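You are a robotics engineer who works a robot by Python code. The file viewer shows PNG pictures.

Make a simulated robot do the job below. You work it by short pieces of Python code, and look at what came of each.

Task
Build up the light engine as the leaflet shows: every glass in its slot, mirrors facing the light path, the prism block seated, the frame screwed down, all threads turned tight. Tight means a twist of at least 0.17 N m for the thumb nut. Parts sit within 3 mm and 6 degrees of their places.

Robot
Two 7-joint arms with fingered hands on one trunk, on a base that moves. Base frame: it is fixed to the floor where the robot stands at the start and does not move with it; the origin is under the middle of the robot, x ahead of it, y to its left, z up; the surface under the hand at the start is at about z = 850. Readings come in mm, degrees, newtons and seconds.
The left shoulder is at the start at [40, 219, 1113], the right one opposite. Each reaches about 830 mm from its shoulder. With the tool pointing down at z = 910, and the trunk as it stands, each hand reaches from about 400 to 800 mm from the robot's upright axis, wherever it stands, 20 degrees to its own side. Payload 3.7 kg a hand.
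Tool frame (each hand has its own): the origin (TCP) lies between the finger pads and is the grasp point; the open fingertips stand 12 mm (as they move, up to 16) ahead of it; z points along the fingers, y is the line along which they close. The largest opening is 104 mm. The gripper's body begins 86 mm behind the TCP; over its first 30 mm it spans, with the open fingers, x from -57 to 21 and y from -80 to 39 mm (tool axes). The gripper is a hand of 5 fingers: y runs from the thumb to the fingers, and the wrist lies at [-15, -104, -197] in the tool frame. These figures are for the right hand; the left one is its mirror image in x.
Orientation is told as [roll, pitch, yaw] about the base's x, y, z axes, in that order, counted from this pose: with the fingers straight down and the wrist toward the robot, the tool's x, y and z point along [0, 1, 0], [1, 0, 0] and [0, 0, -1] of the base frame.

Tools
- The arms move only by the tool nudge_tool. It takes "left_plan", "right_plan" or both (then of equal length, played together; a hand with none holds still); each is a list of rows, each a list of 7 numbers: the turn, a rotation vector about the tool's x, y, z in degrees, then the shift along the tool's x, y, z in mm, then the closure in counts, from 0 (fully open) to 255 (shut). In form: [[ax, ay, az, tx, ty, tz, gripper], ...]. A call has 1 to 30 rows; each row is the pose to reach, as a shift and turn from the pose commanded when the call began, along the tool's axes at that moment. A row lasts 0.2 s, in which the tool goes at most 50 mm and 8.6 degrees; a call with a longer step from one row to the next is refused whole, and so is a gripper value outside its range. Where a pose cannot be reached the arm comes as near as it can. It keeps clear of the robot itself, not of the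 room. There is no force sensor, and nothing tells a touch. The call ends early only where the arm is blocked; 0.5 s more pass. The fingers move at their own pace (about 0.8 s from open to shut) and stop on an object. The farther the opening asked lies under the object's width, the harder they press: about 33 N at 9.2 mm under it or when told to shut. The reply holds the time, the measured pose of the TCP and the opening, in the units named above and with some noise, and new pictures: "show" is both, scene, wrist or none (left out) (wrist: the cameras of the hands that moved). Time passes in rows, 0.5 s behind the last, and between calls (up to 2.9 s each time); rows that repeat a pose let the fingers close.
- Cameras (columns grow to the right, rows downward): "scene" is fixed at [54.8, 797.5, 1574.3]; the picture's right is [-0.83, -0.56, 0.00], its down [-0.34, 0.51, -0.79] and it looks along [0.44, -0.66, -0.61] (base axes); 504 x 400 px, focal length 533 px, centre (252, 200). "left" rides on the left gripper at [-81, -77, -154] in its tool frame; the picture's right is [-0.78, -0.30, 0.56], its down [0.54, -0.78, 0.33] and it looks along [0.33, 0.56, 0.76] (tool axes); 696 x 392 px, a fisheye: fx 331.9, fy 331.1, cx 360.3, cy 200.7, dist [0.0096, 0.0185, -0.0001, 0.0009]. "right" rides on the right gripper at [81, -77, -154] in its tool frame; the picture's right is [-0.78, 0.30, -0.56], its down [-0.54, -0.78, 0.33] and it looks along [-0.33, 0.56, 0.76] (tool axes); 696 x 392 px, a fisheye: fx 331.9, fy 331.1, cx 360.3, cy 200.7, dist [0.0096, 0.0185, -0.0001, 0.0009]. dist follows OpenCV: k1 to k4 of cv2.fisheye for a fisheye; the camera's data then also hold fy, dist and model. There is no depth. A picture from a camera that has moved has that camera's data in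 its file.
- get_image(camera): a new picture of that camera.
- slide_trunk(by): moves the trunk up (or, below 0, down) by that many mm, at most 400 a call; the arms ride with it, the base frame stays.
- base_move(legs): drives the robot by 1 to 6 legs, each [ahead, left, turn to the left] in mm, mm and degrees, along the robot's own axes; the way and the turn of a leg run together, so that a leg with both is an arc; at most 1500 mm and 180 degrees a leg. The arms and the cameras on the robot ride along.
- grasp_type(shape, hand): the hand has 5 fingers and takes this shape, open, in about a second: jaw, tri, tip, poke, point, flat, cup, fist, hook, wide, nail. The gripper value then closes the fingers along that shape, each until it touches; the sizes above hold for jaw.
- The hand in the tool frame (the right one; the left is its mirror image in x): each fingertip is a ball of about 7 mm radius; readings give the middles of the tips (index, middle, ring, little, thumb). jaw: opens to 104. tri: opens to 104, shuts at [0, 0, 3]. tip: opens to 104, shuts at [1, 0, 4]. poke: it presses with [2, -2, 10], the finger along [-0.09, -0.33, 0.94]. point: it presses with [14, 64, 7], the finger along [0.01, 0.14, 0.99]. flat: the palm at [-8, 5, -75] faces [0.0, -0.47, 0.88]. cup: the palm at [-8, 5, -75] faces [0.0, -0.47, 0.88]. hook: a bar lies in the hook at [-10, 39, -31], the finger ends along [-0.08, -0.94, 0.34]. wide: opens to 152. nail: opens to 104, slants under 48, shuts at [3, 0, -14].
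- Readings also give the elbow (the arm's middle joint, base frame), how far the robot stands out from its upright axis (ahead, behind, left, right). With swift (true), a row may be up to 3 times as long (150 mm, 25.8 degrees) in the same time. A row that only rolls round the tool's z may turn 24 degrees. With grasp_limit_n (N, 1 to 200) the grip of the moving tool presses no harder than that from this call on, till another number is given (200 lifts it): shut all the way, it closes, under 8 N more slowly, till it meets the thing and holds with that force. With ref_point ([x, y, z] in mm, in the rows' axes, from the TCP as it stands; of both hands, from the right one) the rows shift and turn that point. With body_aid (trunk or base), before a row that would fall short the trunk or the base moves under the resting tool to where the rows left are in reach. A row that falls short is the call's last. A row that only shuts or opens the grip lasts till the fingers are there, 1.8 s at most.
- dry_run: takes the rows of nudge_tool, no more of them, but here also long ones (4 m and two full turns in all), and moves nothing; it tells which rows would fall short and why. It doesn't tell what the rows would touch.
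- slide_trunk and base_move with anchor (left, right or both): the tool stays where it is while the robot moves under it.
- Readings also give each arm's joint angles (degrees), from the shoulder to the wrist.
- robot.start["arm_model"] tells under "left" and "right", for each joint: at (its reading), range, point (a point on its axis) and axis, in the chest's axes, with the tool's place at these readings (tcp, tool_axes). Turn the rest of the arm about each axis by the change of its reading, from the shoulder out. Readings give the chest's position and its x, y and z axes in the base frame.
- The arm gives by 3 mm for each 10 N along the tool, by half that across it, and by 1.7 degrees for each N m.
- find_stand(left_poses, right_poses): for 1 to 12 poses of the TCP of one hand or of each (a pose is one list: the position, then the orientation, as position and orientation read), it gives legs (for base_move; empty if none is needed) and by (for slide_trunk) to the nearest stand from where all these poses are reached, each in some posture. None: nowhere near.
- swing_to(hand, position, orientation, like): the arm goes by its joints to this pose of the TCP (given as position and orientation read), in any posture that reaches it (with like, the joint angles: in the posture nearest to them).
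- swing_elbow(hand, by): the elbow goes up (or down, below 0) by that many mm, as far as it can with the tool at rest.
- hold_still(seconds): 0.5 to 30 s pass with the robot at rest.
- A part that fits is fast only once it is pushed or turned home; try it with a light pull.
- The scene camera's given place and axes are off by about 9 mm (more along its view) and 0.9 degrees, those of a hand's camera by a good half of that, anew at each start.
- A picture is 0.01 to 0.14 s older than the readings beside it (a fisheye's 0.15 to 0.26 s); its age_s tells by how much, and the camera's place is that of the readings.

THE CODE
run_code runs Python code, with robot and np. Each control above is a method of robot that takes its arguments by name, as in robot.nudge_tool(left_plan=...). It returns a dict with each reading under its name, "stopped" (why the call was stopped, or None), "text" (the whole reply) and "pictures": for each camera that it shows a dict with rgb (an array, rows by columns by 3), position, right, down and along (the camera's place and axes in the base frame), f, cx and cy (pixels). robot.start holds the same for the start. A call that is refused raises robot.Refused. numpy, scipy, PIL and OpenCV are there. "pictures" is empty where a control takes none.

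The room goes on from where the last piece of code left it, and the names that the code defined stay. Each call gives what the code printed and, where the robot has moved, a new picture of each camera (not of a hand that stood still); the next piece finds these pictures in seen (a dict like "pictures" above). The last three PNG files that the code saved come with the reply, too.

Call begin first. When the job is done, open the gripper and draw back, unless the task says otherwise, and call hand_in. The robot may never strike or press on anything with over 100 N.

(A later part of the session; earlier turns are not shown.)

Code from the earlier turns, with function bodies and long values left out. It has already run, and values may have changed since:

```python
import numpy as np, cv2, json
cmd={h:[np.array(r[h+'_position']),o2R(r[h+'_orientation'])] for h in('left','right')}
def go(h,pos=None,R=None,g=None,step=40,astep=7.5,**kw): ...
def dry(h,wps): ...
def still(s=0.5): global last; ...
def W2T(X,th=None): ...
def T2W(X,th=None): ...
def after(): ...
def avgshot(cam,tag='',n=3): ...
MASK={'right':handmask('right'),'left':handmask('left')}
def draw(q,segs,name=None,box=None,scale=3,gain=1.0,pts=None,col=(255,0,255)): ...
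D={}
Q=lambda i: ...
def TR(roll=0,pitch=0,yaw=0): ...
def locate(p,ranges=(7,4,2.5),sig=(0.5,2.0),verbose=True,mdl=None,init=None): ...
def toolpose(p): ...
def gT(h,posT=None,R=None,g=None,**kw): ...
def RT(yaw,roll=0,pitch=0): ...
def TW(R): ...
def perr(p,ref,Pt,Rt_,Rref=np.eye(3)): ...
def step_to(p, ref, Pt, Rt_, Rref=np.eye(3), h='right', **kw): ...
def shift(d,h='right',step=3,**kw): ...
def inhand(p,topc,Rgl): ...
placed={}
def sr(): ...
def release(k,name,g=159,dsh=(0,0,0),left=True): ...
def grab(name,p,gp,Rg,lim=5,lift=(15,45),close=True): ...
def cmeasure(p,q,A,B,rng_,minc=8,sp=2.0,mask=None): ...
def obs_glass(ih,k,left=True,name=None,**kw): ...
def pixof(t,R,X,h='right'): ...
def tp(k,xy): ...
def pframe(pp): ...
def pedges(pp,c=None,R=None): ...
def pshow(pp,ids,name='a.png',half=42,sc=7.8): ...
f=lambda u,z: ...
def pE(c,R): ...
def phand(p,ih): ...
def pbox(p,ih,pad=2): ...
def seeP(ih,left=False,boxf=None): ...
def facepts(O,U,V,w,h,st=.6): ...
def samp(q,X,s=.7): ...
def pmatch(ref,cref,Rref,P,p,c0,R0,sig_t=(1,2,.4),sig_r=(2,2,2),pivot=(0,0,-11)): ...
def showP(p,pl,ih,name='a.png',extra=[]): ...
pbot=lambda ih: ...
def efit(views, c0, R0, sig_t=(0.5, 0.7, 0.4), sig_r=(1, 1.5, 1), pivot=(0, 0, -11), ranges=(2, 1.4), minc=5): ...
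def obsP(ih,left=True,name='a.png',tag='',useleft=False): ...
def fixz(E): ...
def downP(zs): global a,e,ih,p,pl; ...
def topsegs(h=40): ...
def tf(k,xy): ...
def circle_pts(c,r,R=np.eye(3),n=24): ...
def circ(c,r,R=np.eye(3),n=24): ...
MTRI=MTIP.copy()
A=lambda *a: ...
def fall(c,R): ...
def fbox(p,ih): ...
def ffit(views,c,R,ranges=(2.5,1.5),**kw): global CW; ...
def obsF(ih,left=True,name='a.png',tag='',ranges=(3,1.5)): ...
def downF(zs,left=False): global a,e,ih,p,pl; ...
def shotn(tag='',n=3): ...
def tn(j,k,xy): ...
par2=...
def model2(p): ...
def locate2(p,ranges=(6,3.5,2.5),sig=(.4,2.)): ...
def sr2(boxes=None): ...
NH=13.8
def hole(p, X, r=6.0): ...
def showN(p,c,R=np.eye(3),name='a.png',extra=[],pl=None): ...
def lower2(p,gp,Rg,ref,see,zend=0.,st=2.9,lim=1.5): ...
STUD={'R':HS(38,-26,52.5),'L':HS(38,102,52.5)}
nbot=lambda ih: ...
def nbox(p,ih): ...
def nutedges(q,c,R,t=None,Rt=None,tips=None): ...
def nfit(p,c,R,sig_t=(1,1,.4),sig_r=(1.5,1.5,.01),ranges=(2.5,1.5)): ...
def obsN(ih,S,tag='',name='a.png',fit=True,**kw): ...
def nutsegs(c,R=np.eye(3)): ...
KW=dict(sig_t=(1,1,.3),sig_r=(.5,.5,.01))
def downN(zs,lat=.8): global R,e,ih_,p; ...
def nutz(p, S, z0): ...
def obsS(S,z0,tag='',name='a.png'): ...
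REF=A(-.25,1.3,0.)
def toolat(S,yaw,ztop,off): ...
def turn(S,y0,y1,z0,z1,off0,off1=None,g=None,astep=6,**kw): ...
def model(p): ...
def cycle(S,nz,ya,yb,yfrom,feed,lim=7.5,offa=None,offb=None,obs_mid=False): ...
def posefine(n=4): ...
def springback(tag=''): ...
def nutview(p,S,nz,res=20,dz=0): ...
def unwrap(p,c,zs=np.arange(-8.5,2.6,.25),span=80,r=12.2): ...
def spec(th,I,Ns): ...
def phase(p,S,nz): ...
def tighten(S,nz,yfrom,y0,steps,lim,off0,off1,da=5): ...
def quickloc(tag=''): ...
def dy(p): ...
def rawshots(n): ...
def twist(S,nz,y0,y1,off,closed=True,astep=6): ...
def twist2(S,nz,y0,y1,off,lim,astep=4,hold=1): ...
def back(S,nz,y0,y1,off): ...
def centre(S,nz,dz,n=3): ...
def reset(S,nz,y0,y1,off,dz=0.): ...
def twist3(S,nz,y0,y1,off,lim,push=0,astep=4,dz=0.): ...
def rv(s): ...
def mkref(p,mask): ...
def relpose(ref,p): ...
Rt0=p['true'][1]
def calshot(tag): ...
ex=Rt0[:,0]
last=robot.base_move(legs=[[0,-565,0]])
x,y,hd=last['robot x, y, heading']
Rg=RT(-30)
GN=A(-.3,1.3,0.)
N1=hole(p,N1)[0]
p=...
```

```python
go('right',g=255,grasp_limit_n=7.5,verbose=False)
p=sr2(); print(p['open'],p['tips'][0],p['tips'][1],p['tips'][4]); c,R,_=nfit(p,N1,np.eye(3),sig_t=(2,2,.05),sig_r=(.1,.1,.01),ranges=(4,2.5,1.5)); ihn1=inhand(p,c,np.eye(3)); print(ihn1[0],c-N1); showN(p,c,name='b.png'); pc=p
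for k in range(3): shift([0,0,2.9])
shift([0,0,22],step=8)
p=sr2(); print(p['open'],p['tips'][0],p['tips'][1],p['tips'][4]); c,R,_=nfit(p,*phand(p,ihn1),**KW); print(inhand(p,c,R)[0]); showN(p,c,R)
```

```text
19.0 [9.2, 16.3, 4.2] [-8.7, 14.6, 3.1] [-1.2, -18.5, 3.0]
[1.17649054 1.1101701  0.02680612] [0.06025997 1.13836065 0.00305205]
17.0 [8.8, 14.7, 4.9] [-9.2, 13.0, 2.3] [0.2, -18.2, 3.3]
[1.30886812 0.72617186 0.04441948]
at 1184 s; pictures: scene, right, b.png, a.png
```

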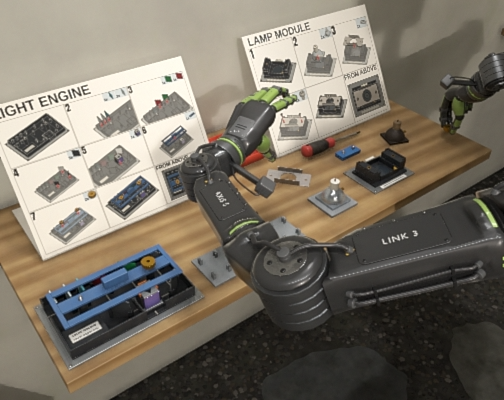

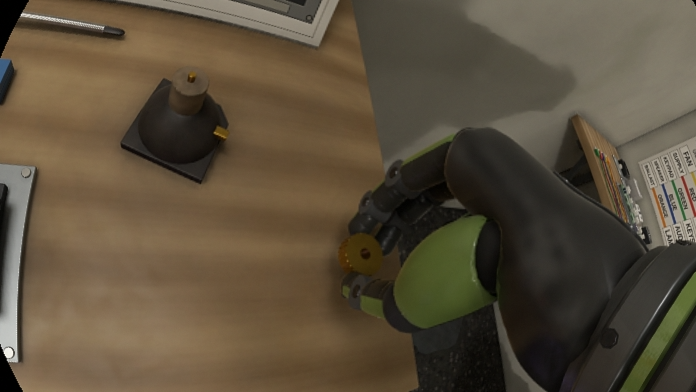

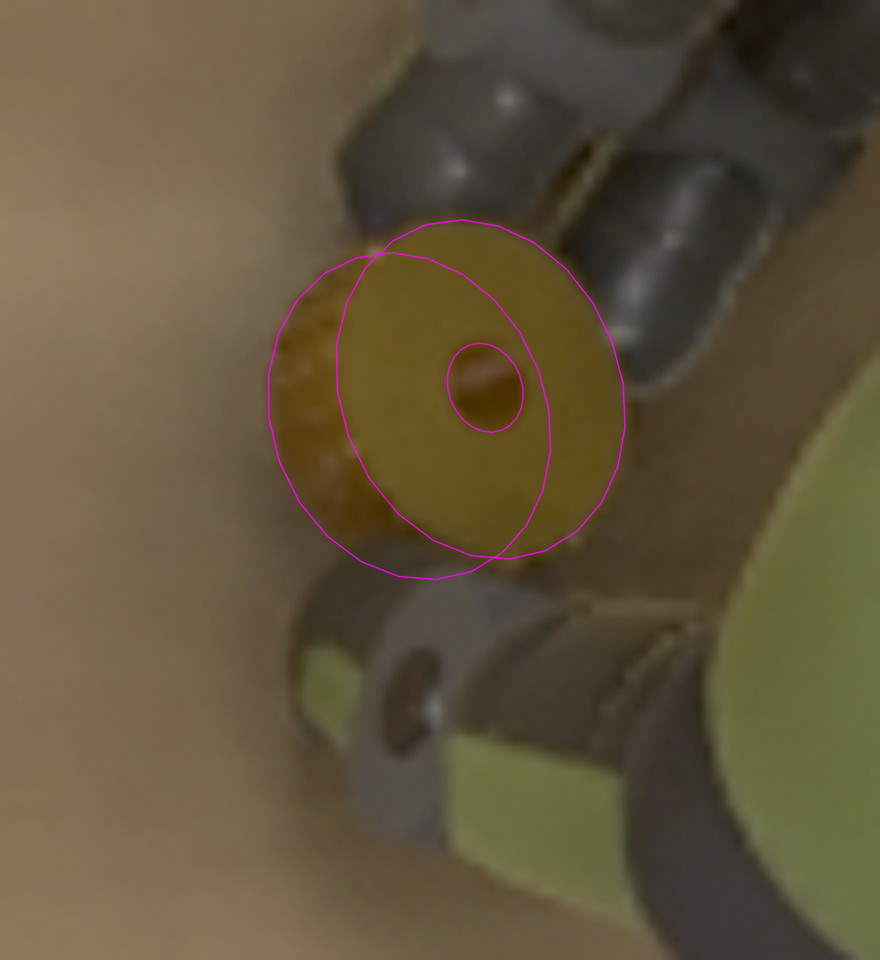

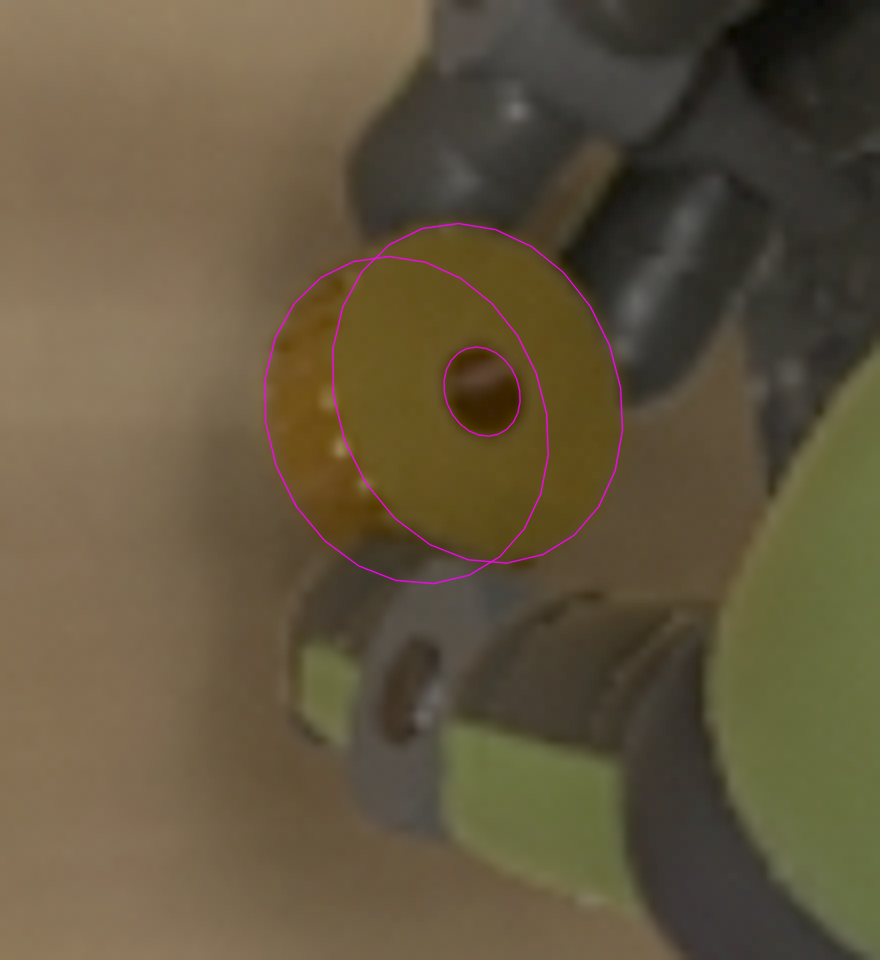

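```python
ihn1=inhand(p,c,R)
for k in range(3):
    still(2.5); shift([0,0,-2.5 if k%2==0 else 2.5]); p=sr2(); c,R,_=nfit(p,*phand(p,ihn1),**KW); print(inhand(p,c,R)[0].round(2),p['open'],p['tips'][0],p['tips'][1],p['tips'][4])
showN(p,c,R)
```

```text
[ 1.07  0.76 -0.08] 18.0 [8.8, 14.7, 4.9] [-7.9, 13.9, 3.1] [-0.7, -17.7, 2.7]
[1.57 0.69 0.11] 17.3 [8.8, 14.7, 4.9] [-7.9, 13.9, 3.1] [-0.5, -18.4, 2.8]
[1.61 0.66 0.08] 17.3 [8.8, 14.7, 4.9] [-7.9, 13.9, 3.1] [-0.5, -18.4, 2.8]
at 1195 s; pictures: scene, a.png
```

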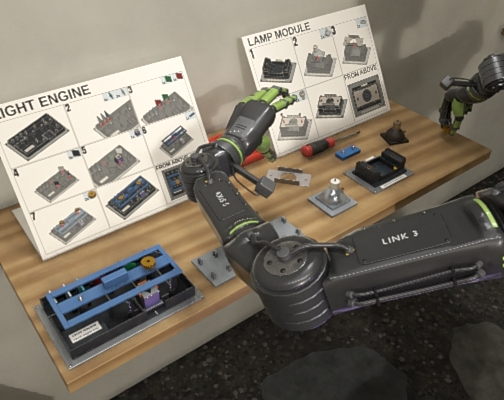

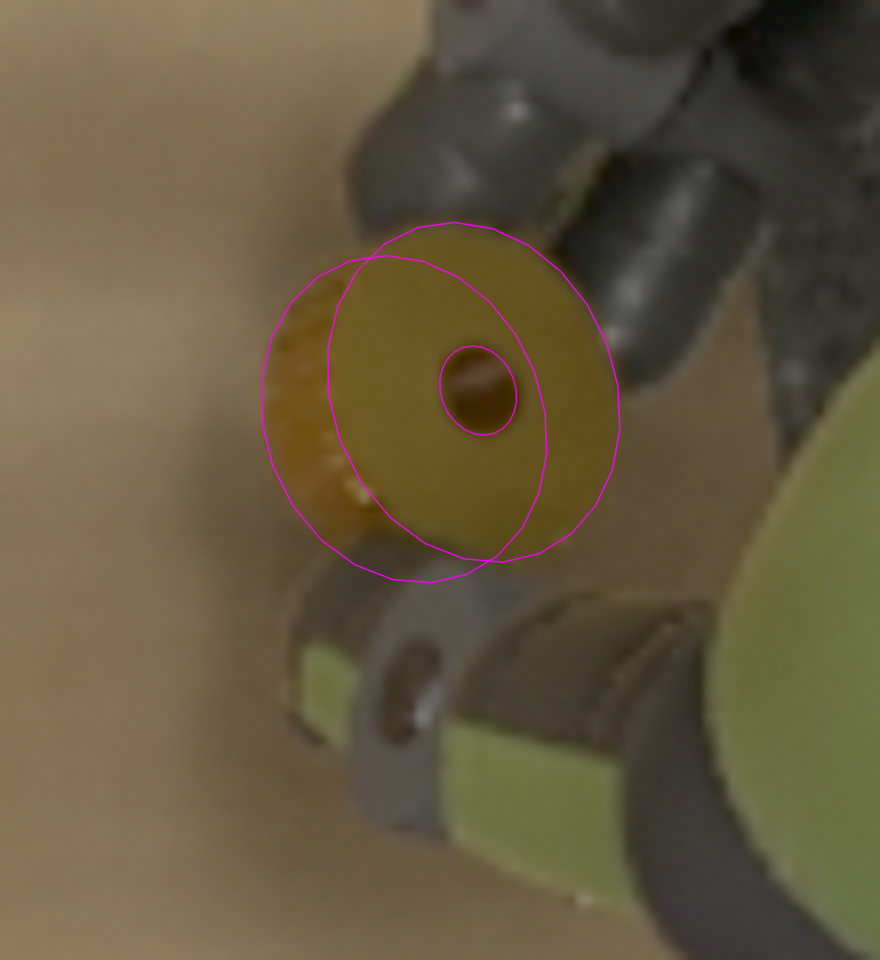

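```python
ihn1=inhand(p,c,R)
shift([0,10,80],step=15)
gT('right',A(420,-260,1015),TR(0,0,-20),step=20,astep=6); print(last['right_joint angles'])
last=robot.base_move(legs=[[0,690,0]]); after()
x,y,hd=last['robot x, y, heading']; print(W2T(np.array([x,y,0.])),last['right_opening'],last['right_fingertips'],W2T(cmd['left'][0]),W2T(cmd['right'][0]))
S=STUD['L']
print(dry('right',[(T2W(S+[0,0,10]),TR(0,0,y)) for y in(0,35,70,35,0,-35,-60)])[:200])
```

```text
right t 1198.5 pos [ 315.8 -379.6 1014.3] ori [0.2, -0.2, -38.5] open 15.6 err [ 0.6  0.7 -0.7] [ 0.  -0.3  0.1]
[110.3, 52.8, -115.8, 111.8, 59.6, -70.6, 86.6]
None [124.4, 684.1, -19.0] [127.0, 682.4, 1212.6] [-450.0, 21.0]
left t 1202.7 pos [ 717.   691.3 1073.5] ori [0.0, -60.0, -89.6] open 103.8 err [0. 0. 0.] [0. 0. 0.]
right t 1202.7 pos [ 532.9  267.5 1013.2] ori [0.0, -0.1, -39.2] open 17.4 err [0. 0. 0.] [0. 0. 0.]
[-100.14289689  688.06945158    0.        ] 17.4 [[10.6, 15.5, 3.8], [-8.8, 13.3, 4.1], [-24.8, -3.4, -65.0], [-37.6, -5.1, -70.0], [-1.0, -17.7, 3.4]] [ 459.25219509  883.78284171 1073.5       ] [ 419.83942508  423.40703483 1013.2       ]
every row is in reach
right fingertips at the last pose, as now bent (base frame): [[634.0, 455.0, 918.0], [615.0, 453.0, 918.0], [595.0, 467.0, 987.0], [584.0, 466.0, 992.0], [616.0, 486.0, 919.0]]
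at 1203 s; pictures: scene, right, left
```

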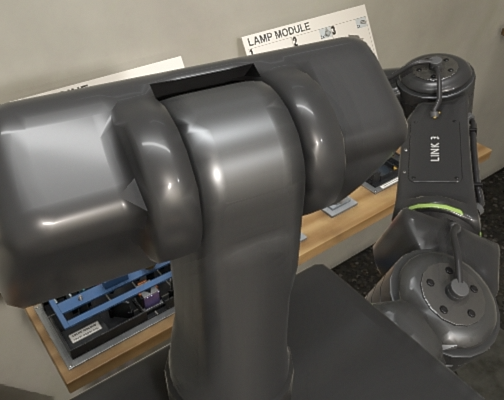

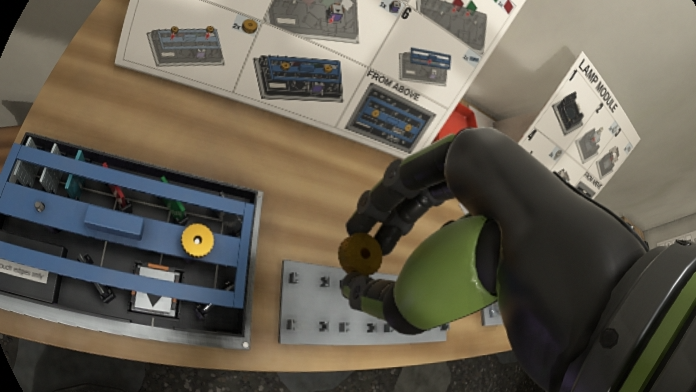

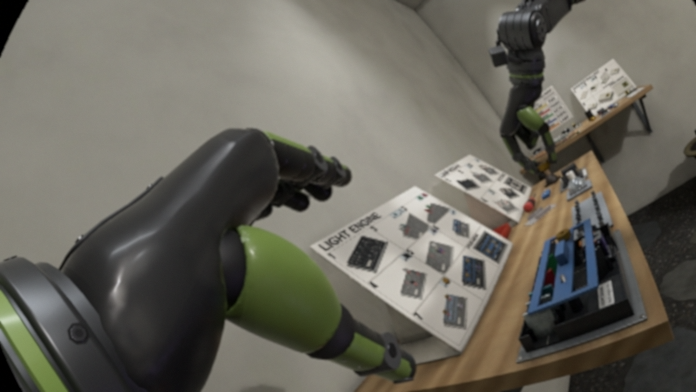

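```python
import inspect
ih=ihn1
Rn=RT(60); t=S+[0,0,28]-Rn@nbot(ih)
print(t, W2T(cmd['right'][0]))
go('right',T2W(t+[0,0,50]),TW(Rn),verbose=False)
go('right',T2W(t),TW(Rn))
still(.7); p=avgshot('right','',2); p['placed']=list(placed); D[p['id']]=np.zeros(6); locate(p,(9,6,3.5,2.5),sig=(.5,4)); p['true']=toolpose(p)
print(p['true'][0], p['true'][0]-W2T(cmd['right'][0]), p['tips'])
c,R=phand(p,ih)
draw(Q(p['id']),nutsegs(c,R)+circ(S,2.3)+circ(S-[0,0,9],3.8),'a.png',(260,165,460,365),5,1.6)
```

```text
[440.12853916 638.49516542 952.86806073] [ 419.83942508  423.40703483 1013.2       ]
right t 1207.2 pos [622.  466.6 954. ] ori [0.0, 0.1, 41.5] open 16.9 err [1.3 1.7 1.1] [-0.1  0.1  0.1]
loc 616 D [ 0.01 -0.16  0.02  1.11 -0.25  0.22] sd [0.07 0.05 0.03 0.21 0.35 0.27] n 253 med 0.15 inl 0.98
[442.9948473  641.99894313 955.06115698] [2.86630813 3.5037777  2.19309625] [[9.0, 14.6, 3.9], [-7.8, 11.8, 2.2], [-24.8, -3.4, -65.0], [-37.6, -5.1, -70.0], [0.1, -18.0, 2.9]]
at 1208 s; pictures: scene, right, a.png
```

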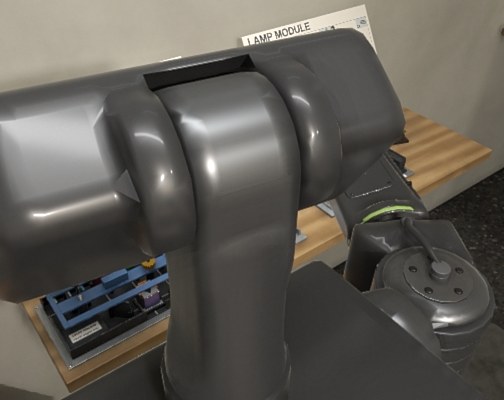

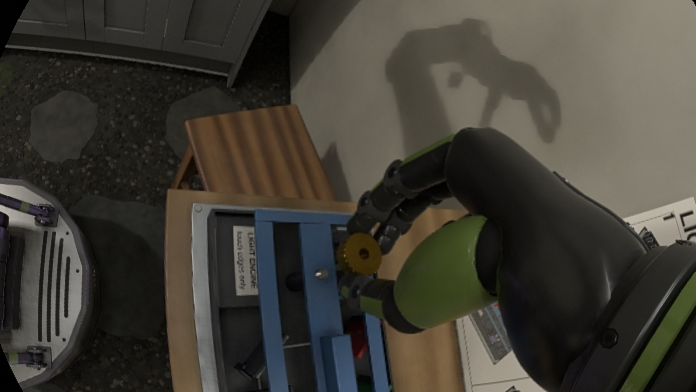

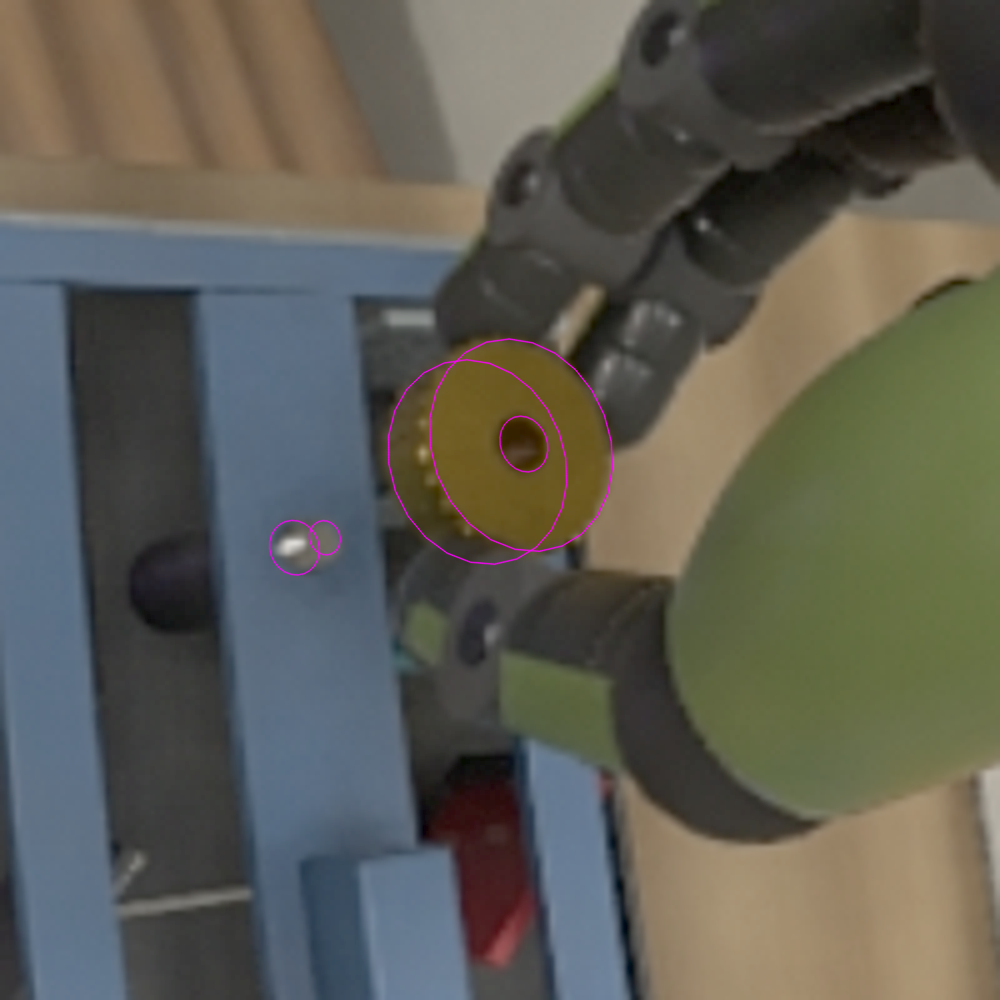

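```python
p,ih_,e,R=obsN(ih,S,'hover',**KW); ih=ih_
step_to(p,nbot(ih),S+[0,0,14],RT(60))
p,ih_,e,R=obsN(ih,S,'14',**KW); ih=ih_
downN([9,4,2,1])
```

```text
hover 617 bottom-stud [ 2.25  3.41 30.35] tilt [-1.1  0.5] | top in hand [ 2.12  0.32 -0.01] [ 1.3 -0.2] | true-cmd [2.8 3.5 2.3] [9.0, 14.6, 3.9] [-7.8, 11.8, 2.2] [0.1, -18.0, 2.9]
14 618 bottom-stud [ 0.24 -0.43 13.18] tilt [-1.2  0.4] | top in hand [2.   0.3  0.08] [ 1.1 -0.1] | true-cmd [3.  3.1 1.5] [9.0, 14.6, 3.9] [-7.8, 13.2, 4.2] [0.1, -18.0, 2.9]
z9 619 bottom-stud [-0.7   0.25  8.58] tilt [-1.   0.4] | top in hand [1.97 0.32 0.04] [0.9 0.1] | true-cmd [2.2 3.5 1.1] [9.0, 14.6, 3.9] [-7.8, 13.2, 4.2] [0.1, -18.0, 2.9]
z4 620 bottom-stud [ 0.04 -0.55  4.11] tilt [-1.   0.4] | top in hand [2.   0.24 0.01] [1.  0.1] | true-cmd [2.5 2.9 1.2] [9.0, 14.6, 3.9] [-7.8, 13.2, 4.2] [0.1, -18.0, 2.9]
z2 621 bottom-stud [-0.85  0.14  1.46] tilt [-1.2  0.5] | top in hand [ 1.99  0.27 -0.02] [1.1 0.1] | true-cmd [1.5 3.2 0.6] [9.0, 14.6, 3.9] [-7.8, 13.2, 4.2] [0.1, -18.0, 2.9]
z1 622 bottom-stud [-0.18  0.16  1.33] tilt [-1.   0.5] | top in hand [ 1.97  0.26 -0.02] [1.  0.1] | true-cmd [1.5 3.3 0.9] [9.0, 14.6, 3.9] [-7.8, 13.2, 4.2] [0.1, -18.0, 2.9]
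at 1216 s; pictures: scene, right, a.png
```

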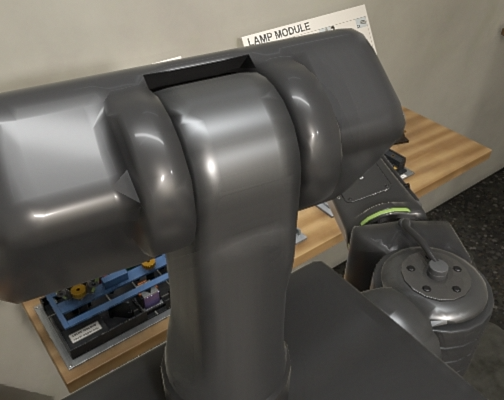

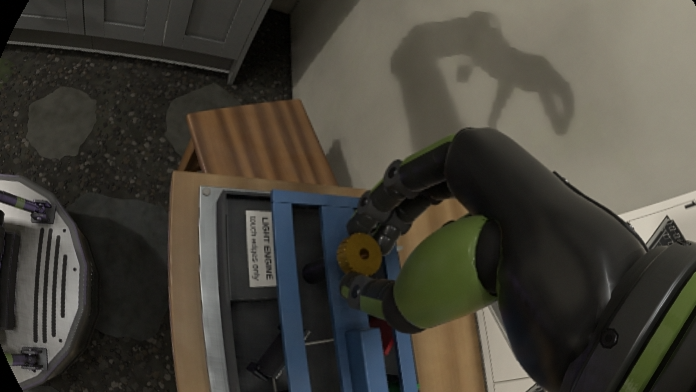

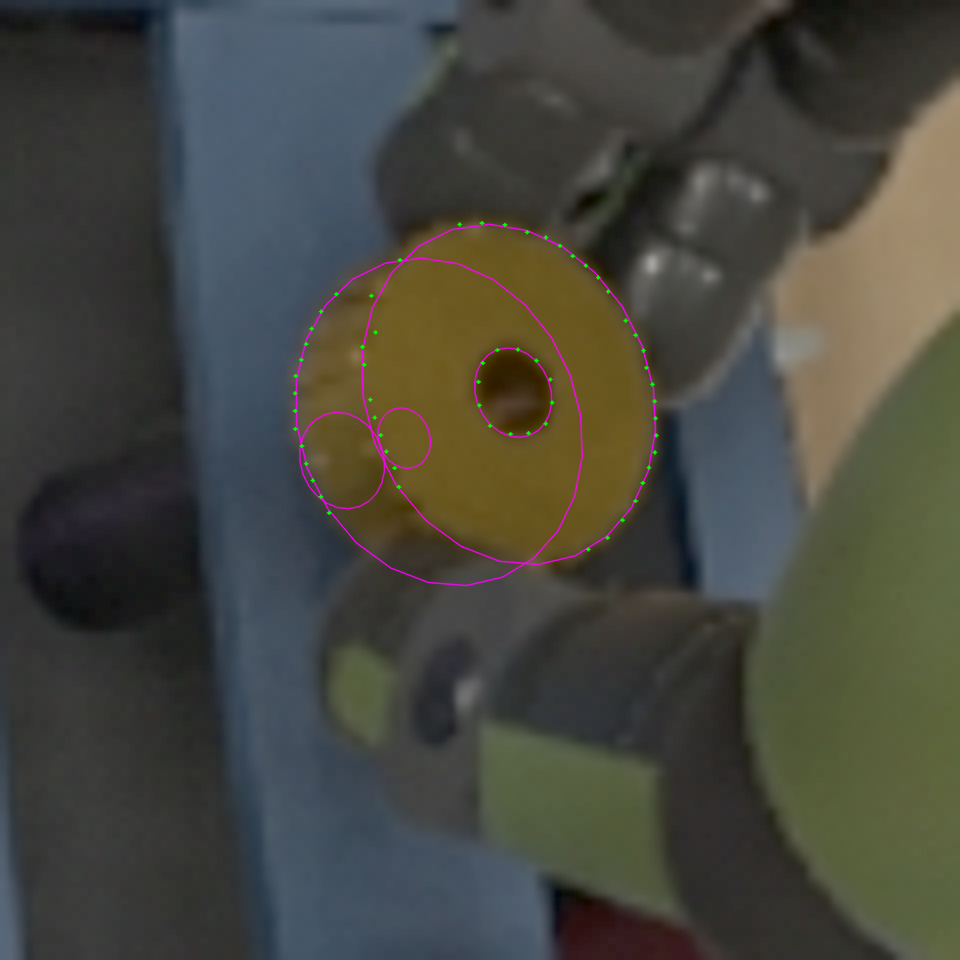

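```python
tz0=(p['true'][0]-W2T(cmd['right'][0]))[2]
for k in range(7):
    d=np.array([-e[0]*.5,-e[1]*.5,-1.2]); shift(d)
    p,ih_,e,R=obsN(ih,S,'s%d'%k,**KW)
    tz=(p['true'][0]-W2T(cmd['right'][0]))[2]
    if tz-tz0>1.3 or ih_[0][2]-ih[0][2]<-.8 or np.abs(np.degrees(R[:2,2])).max()>3: print('contact'); break
```

```text
s0 623 bottom-stud [ 0.48 -0.59 -0.23] tilt [-1.1  0.4] | top in hand [1.94 0.25 0.01] [1.  0.1] | true-cmd [2.1 2.6 0.6] [9.0, 14.6, 3.9] [-7.8, 13.2, 4.2] [0.1, -18.0, 2.9]
s1 624 bottom-stud [ 0.38  0.01 -1.5 ] tilt [-1.2  0.3] | top in hand [1.97 0.22 0.02] [1.1 0. ] | true-cmd [2.3 2.9 0.5] [9.0, 14.6, 3.9] [-7.8, 13.2, 4.2] [0.1, -18.0, 2.9]
s2 625 bottom-stud [ 0.19 -0.04 -2.91] tilt [-1.1  0.3] | top in hand [ 1.99  0.21 -0.  ] [1.  0.1] | true-cmd [2.3 2.9 0.3] [9.0, 14.6, 3.9] [-7.8, 13.2, 4.2] [0.1, -18.0, 2.9]
s3 626 bottom-stud [ 0.48  0.33 -3.7 ] tilt [-1.3  0.4] | top in hand [1.46 0.05 0.02] [ 1.2 -0.1] | true-cmd [2.2 3.7 0.7] [9.0, 14.6, 3.9] [-7.8, 13.2, 4.2] [-0.9, -17.8, 2.6]
s4 627 bottom-stud [ 0.71 -0.04 -5.07] tilt [-1.4  0.4] | top in hand [1.3  0.15 0.04] [ 1.2 -0.1] | true-cmd [2.5 3.5 0.6] [9.0, 14.6, 3.9] [-8.4, 14.1, 3.7] [-0.9, -17.8, 2.6]
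s5 628 bottom-stud [ 0.72 -0.06 -5.05] tilt [-1.4  0.4] | top in hand [ 1.13  0.26 -0.04] [1.2 0. ] | true-cmd [2.7 3.4 1.7] [9.0, 14.6, 3.9] [-8.4, 14.1, 3.7] [-0.9, -17.8, 2.6]
s6 629 bottom-stud [ 0.92 -0.01 -5.24] tilt [-1.4  0.3] | top in hand [ 0.98  0.46 -0.11] [ 1.1 -0. ] | true-cmd [3.  3.3 2.7] [9.0, 14.6, 3.9] [-8.4, 14.1, 3.7] [-0.9, -17.8, 2.6]
contact
at 1224 s; pictures: scene, right, a.png
```

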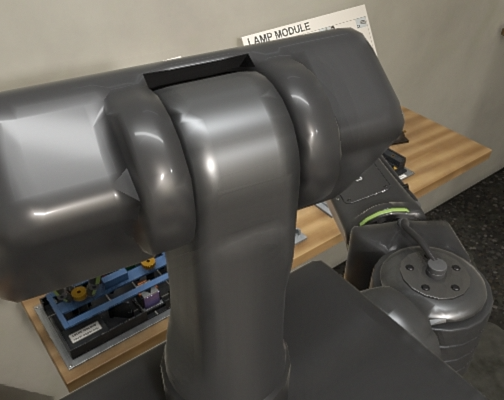

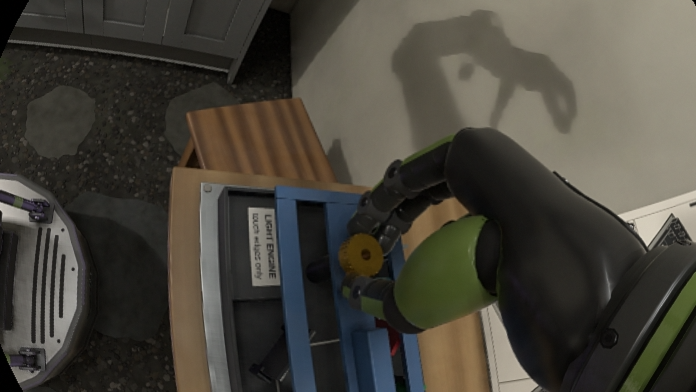

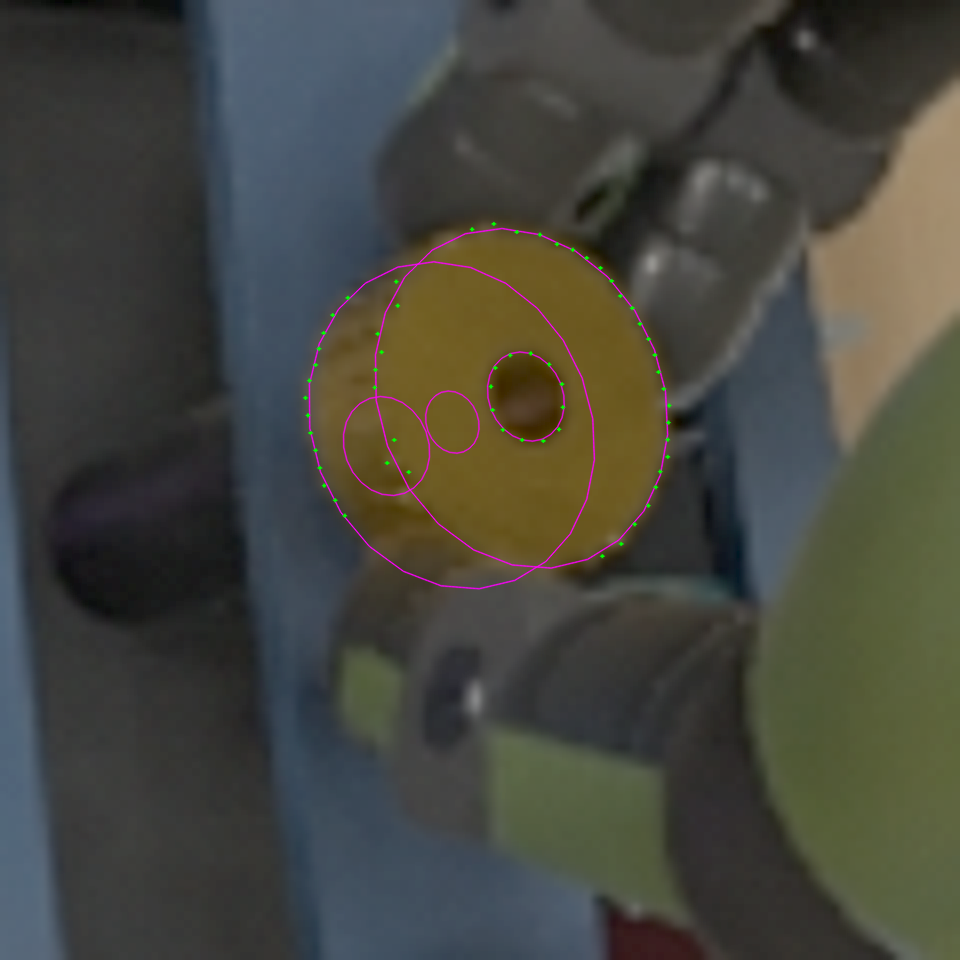

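```python
shift([0,0,1.0]); p=obsS(S,-5,'eased')
REF0=REF.copy(); REF=np.array([.8,.6,0.])
off=np.array([2.3,3.3,1.4])
turn(S,60,0,-5.5,-5.7,off); p=obsS(S,-5.2,'yaw0'); print(np.round(phase(p,S,p['nz']),1))
REF=REF0
```

```text
eased 630 nut z -4.32 [ 0.03 -0.14] in hand [ 1.27  0.11 -0.76] yaw 59.98 (0.04) off [2.9 3.3 1.9] 16.8 [9.0, 14.6, 3.9] [-8.4, 14.1, 3.7] [-0.9, -17.8, 2.6]
yaw0 631 nut z -4.17 [-0.19 -0.21] in hand [-0.2   1.24 -1.26] yaw -0.02 (-0.02) off [1.5 4.1 1.7] 17.5 [9.0, 14.6, 3.9] [-8.5, 16.4, 3.3] [0.0, -17.0, 2.2]
[ 0.6 17.2]
at 1229 s; pictures: scene, right, a.png
```

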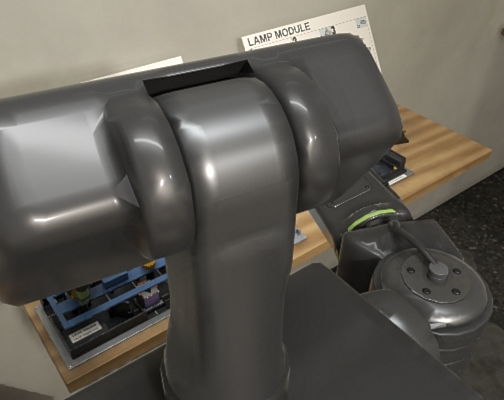

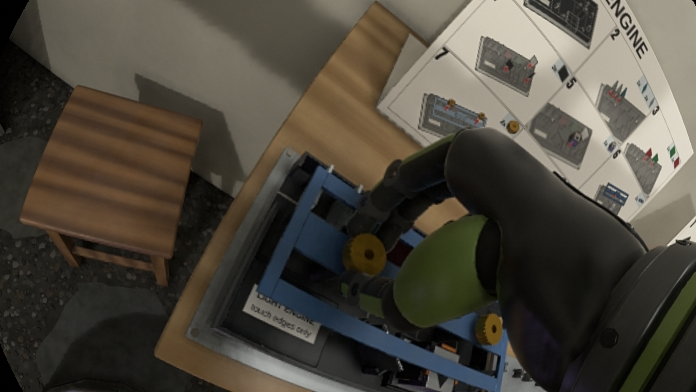

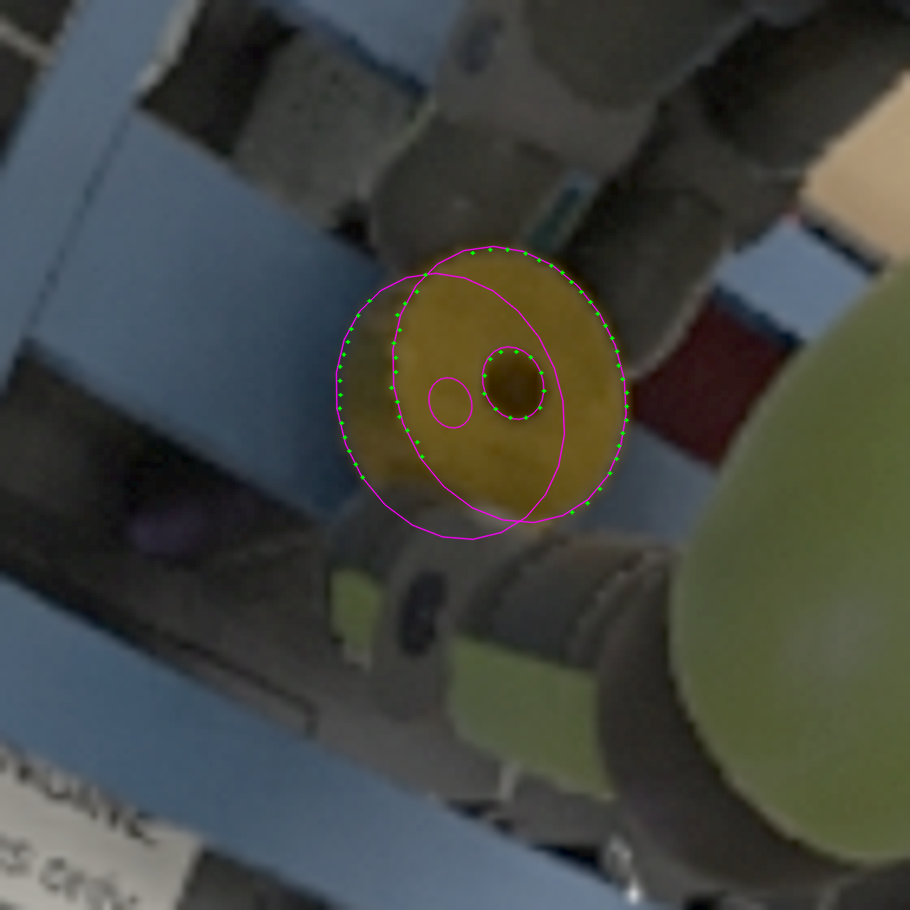

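```python
off=np.array([1.5,4.0,1.7])
turn(S,0,-56,-5.3,-5.3,off); p=obsS(S,-4.3,'yaw-56'); print(np.round(phase(p,S,p['nz']),1))
shift([0,0,2.0]); p=obsS(S,-4.3,'pull2',None)
shift([0,0,1.5]); p=obsS(S,-4.3,'pull3.5')
```

```text
yaw-56 632 nut z -3.48 [ 0.   -0.01] in hand [-0.49  1.31 -0.72] yaw -56.07 (-0.07) off [1.7 4.1 2.8] 17.1 [9.6, 14.4, 4.4] [-7.7, 15.7, 4.2] [0.0, -17.0, 2.2]
[ 5.3 16.1]
pull2 633 nut z -3.64 [-0.08 -0.  ] in hand [-0.61  1.2  -0.3 ] yaw -56.10 (-0.10) off [1.8 4.1 1.1] 17.1 [9.6, 14.4, 4.4] [-7.7, 15.7, 4.2] [0.0, -17.0, 2.2]
pull3.5 634 nut z -3.52 [-0.09 -0.01] in hand [-0.6   1.33  0.27] yaw -56.09 (-0.09) off [1.7 4.2 0.2] 17.0 [9.6, 14.4, 4.4] [-7.7, 15.7, 4.2] [0.0, -17.0, 2.2]
at 1234 s; pictures: scene, right, a.png
```

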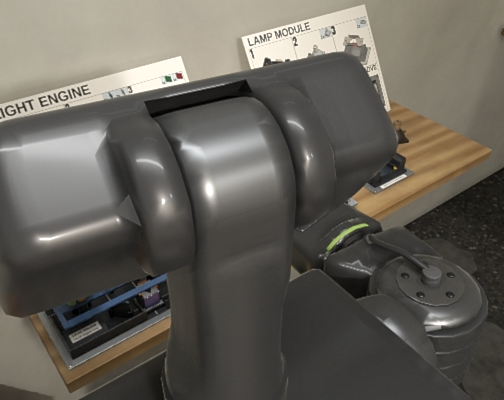

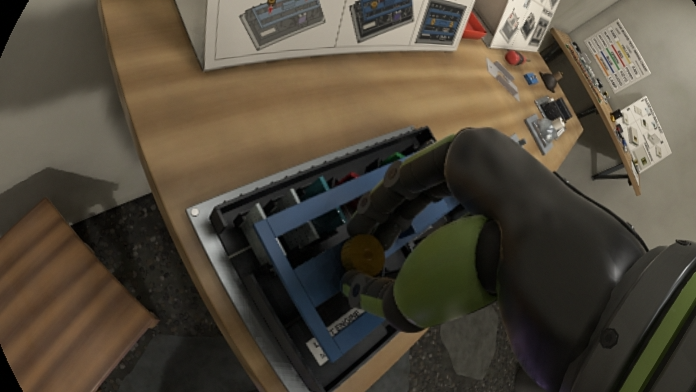

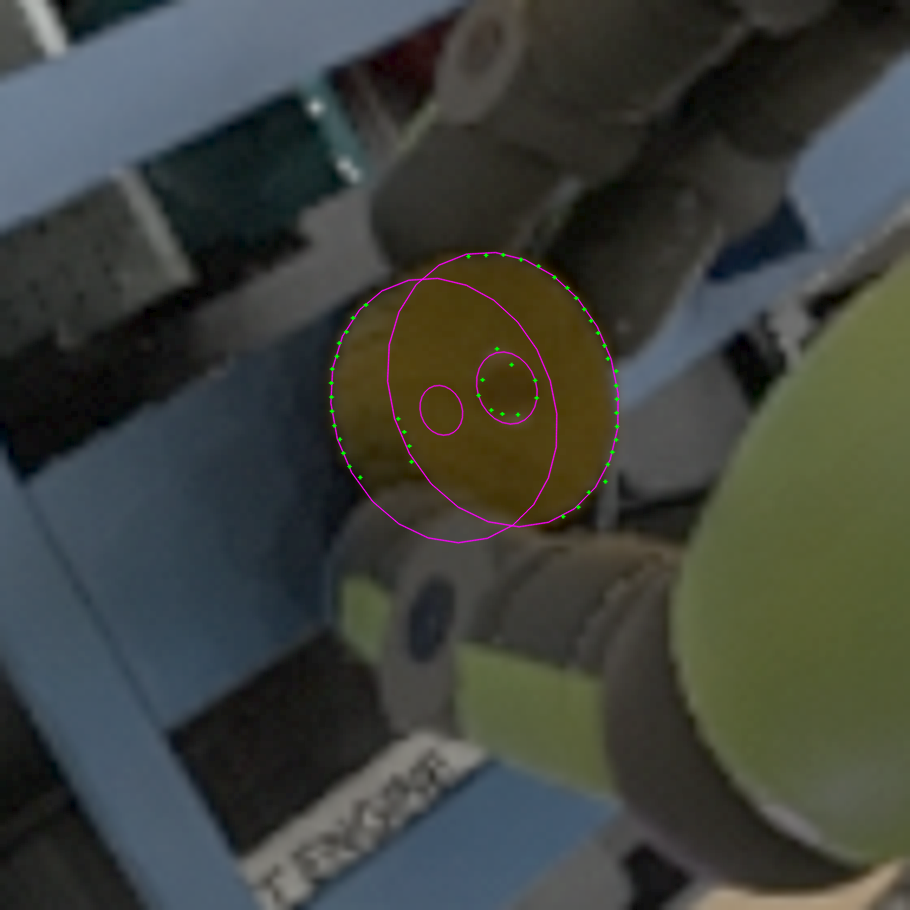

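```python
shift([0,0,-1.5])
LOG=[]
OA=np.array([2.3,3.2,1.0]); OB=np.array([1.7,4.1,1.8])
nz=-4.3
p=cycle(S,nz,60,-56,-56,.32,offa=OA,offb=OB)
nz=LOG[-1][0]-.32
p=cycle(S,nz,60,-56,-56,.32,offa=OA,offb=OB)
print(np.round(LOG,2))
```

```text
open 635 nut z -4.35 [0.01 0.  ] in hand [-1.38  1.38  0.67] yaw 59.63 (-0.37) off [1.3 3.7 1.1] 28.1 [9.8, 21.8, 3.9] [-9.2, 20.8, 4.0] [0.4, -21.9, 3.0]
 turned 636 nut z -3.80 [-0.07 -0.  ] in hand [-0.46  1.55  0.24] yaw -56.20 (-0.20) off [1.7 4.4 2.8] 17.9 [8.1, 14.5, 3.9] [-8.3, 15.2, 4.3] [0.1, -17.3, 1.5]
 open 637 nut z -4.56 [-0.  -0.1] in hand [-1.36  1.34  0.26] yaw 60.06 (0.06) off [1.3 3.6 0.9] 25.8 [8.9, 20.6, 4.1] [-8.4, 20.4, 3.8] [0.2, -21.9, 3.1]
 turned 638 nut z -4.14 [-0.08 -0.01] in hand [-0.29  1.51 -0.57] yaw -55.88 (0.12) off [1.5 4.3 1.9] 18.5 [9.0, 15.9, 4.3] [-8.7, 15.1, 3.8] [-0.2, -17.1, 3.5]
[[-4.35 -3.8 ]
 [-4.56 -4.14]]
at 1261 s; pictures: scene, a.png
```

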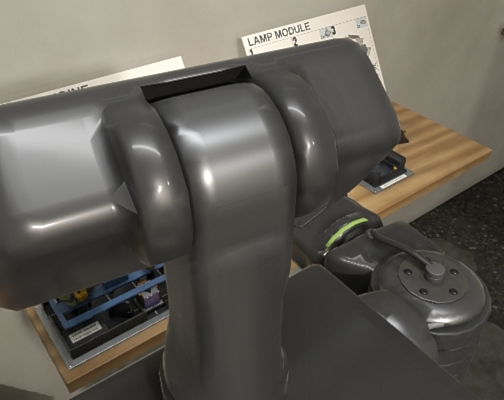

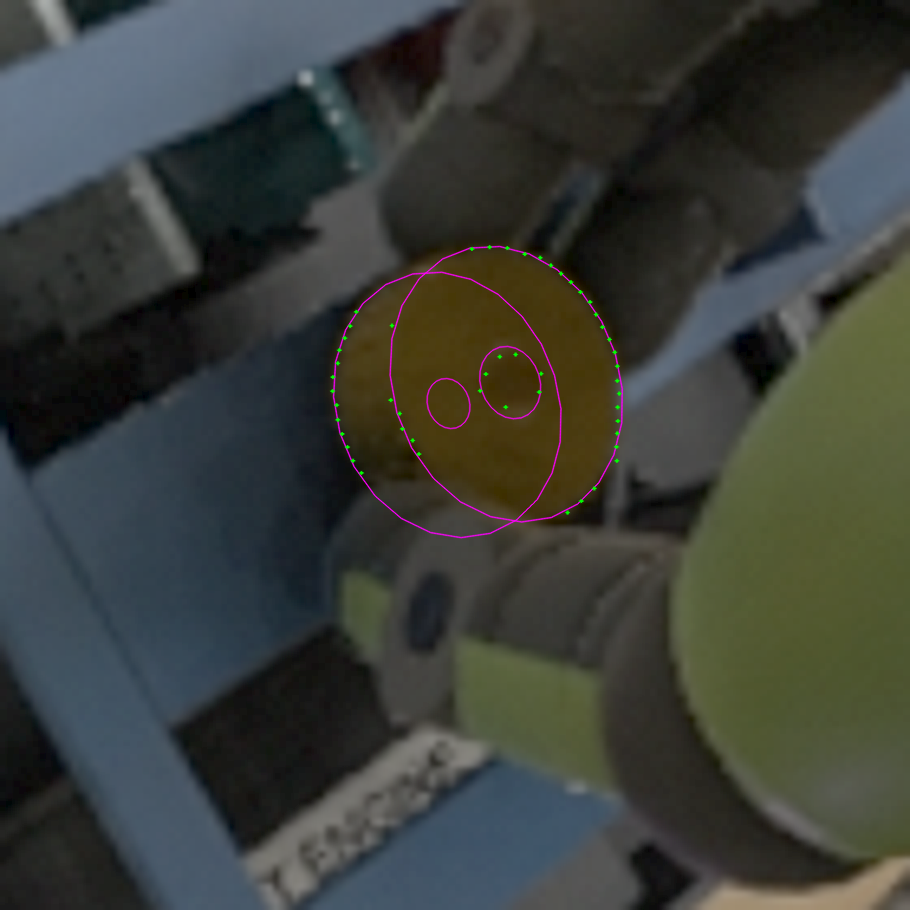

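```python
OA=np.array([1.4,3.6,1.0]); OB=np.array([1.6,4.2,2.0])
for k in range(4):
    nz=LOG[-1][0]-.32
    p=cycle(S,nz,60,-56,-56,.32,offa=OA,offb=OB)
print(np.round(LOG,2))
```

```text
open 639 nut z -4.93 [ 0.01 -0.07] in hand [-1.27  1.15 -0.07] yaw 59.81 (-0.19) off [0.6 4.2 0.4] 26.5 [8.6, 21.2, 4.4] [-7.9, 20.7, 4.2] [-0.7, -22.0, 2.7]
 turned 640 nut z -4.53 [-0.03 -0.01] in hand [-0.24  1.81  0.09] yaw -56.10 (-0.10) off [1.3 4.6 2.7] 17.2 [8.8, 16.4, 3.9] [-9.4, 16.4, 4.1] [0.5, -17.0, 3.1]
 open 641 nut z -5.20 [-0.   -0.02] in hand [-1.05  2.1  -0.38] yaw 59.79 (-0.21) off [0.3 3.3 0.2] 27.1 [7.2, 21.4, 4.5] [-8.5, 22.4, 3.8] [0.2, -21.9, 3.0]
 turned 642 nut z -4.79 [-0.03 -0.01] in hand [ 0.29  1.28 -0.32] yaw -56.28 (-0.28) off [1.1 3.9 2.3] 16.3 [8.6, 15.9, 4.4] [-9.0, 14.5, 4.2] [0.4, -17.1, 3.1]
 open 643 nut z -5.59 [-0.01 -0.06] in hand [0.34 1.29 0.53] yaw 59.90 (-0.10) off [1.9 3.2 1. ] 27.6 [9.1, 21.9, 4.3] [-9.4, 20.9, 4.2] [0.0, -21.7, 3.1]
 turned 644 nut z -5.09 [-0.04 -0.01] in hand [-0.33  1.3  -0.2 ] yaw -56.04 (-0.04) off [1.6 4.2 2.5] 18.3 [8.4, 15.2, 3.7] [-9.3, 15.3, 3.2] [0.0, -17.4, 2.9]
 open 645 nut z -5.89 [-0.01 -0.08] in hand [0.09 1.07 0.2 ] yaw 59.72 (-0.28) off [1.8 3.6 0.7] 26.9 [9.4, 21.0, 4.0] [-8.5, 21.0, 4.1] [-0.9, -21.6, 2.8]
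 turned 646 nut z -5.46 [-0.08 -0.02] in hand [-0.31  1.42 -0.11] yaw -55.74 (0.26) off [1.5 4.3 2.5] 17.3 [9.2, 15.8, 4.0] [-8.7, 16.1, 3.0] [0.0, -17.1, 3.4]
[[-4.35 -3.8 ]
 [-4.56 -4.14]
 [-4.93 -4.53]
 [-5.2  -4.79]
 [-5.59 -5.09]
 [-5.89 -5.46]]
at 1311 s; pictures: scene, a.png
```

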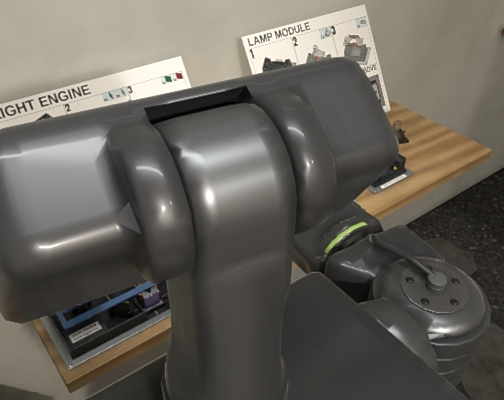

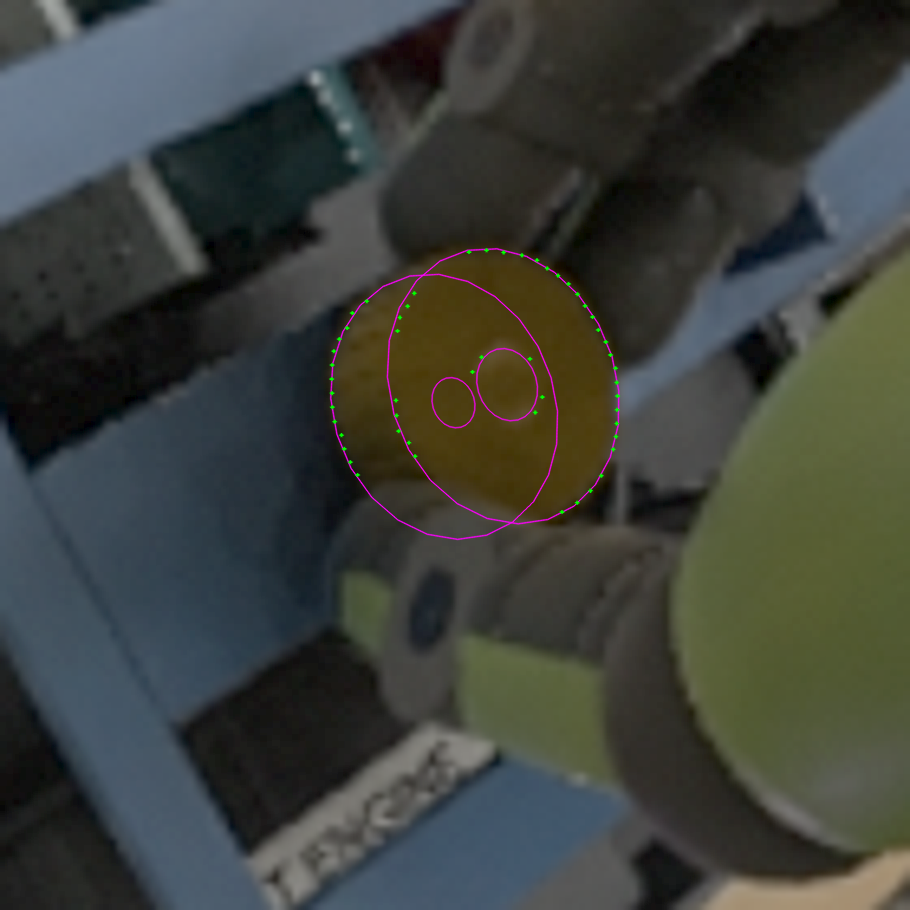

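```python
OA=np.array([1.2,3.6,.7]); OB=np.array([1.5,4.2,1.9])
for k in range(4):
    nz=LOG[-1][0]-.32
    p=cycle(S,nz,60,-56,-56,.32,offa=OA,offb=OB)
print(np.round(LOG,2))
```

```text
open 647 nut z -6.45 [-0.03 -0.06] in hand [0.47 1.88 0.41] yaw 59.79 (-0.21) off [1.5 2.7 0.4] 27.1 [8.6, 20.8, 4.1] [-9.4, 20.9, 4.2] [-0.3, -22.8, 3.2]
 turned 648 nut z -5.78 [-0.1  -0.01] in hand [-0.54  0.74 -0.12] yaw -55.80 (0.20) off [2.  3.9 2.7] 18.2 [9.4, 14.9, 4.2] [-8.7, 16.1, 4.1] [-0.3, -17.4, 3.5]
 open 649 nut z -6.83 [-0.04 -0.03] in hand [0.97 2.07 1.07] yaw 59.68 (-0.32) off [1.8 2.3 1.2] 28.1 [9.3, 20.9, 4.4] [-9.1, 21.8, 4.0] [-0.6, -22.3, 2.8]
 turned 650 nut z -6.11 [-0.08  0.  ] in hand [-0.3   0.88 -0.11] yaw -56.33 (-0.33) off [1.7 3.9 2.7] 17.3 [8.4, 15.6, 3.7] [-9.0, 15.3, 4.0] [-0.1, -17.0, 3.1]
 open 651 nut z -7.08 [-0.02 -0.01] in hand [0.87 1.03 0.32] yaw 59.89 (-0.11) off [2.3 3.3 0.6] 27.4 [9.9, 22.1, 3.7] [-8.7, 21.3, 3.8] [-1.0, -22.2, 3.3]
 turned 652 nut z -6.36 [-0.07 -0.02] in hand [-1.14  0.77 -0.36] yaw -55.93 (0.07) off [2.5 4.2 2.5] 18.7 [8.6, 14.9, 5.0] [-7.8, 16.3, 4.4] [0.6, -16.9, 2.7]
 open 653 nut z -7.32 [ 0.   -0.07] in hand [0.7  1.02 0.37] yaw 59.98 (-0.02) off [2.2 3.3 0.7] 27.6 [8.5, 20.2, 3.4] [-8.0, 21.2, 4.2] [0.2, -21.6, 3.3]
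 turned 654 nut z -6.59 [-0.03 -0.01] in hand [-0.13  1.15 -0.23] yaw -55.96 (0.04) off [1.5 4.  2.6] 18.3 [9.1, 15.4, 3.0] [-9.0, 15.3, 3.9] [0.3, -16.8, 3.9]
[[-4.35 -3.8 ]
 [-4.56 -4.14]
 [-4.93 -4.53]
 [-5.2  -4.79]
 [-5.59 -5.09]
 [-5.89 -5.46]
 [-6.45 -5.78]
 [-6.83 -6.11]
 [-7.08 -6.36]
 [-7.32 -6.59]]
at 1361 s; pictures: scene, a.png
```

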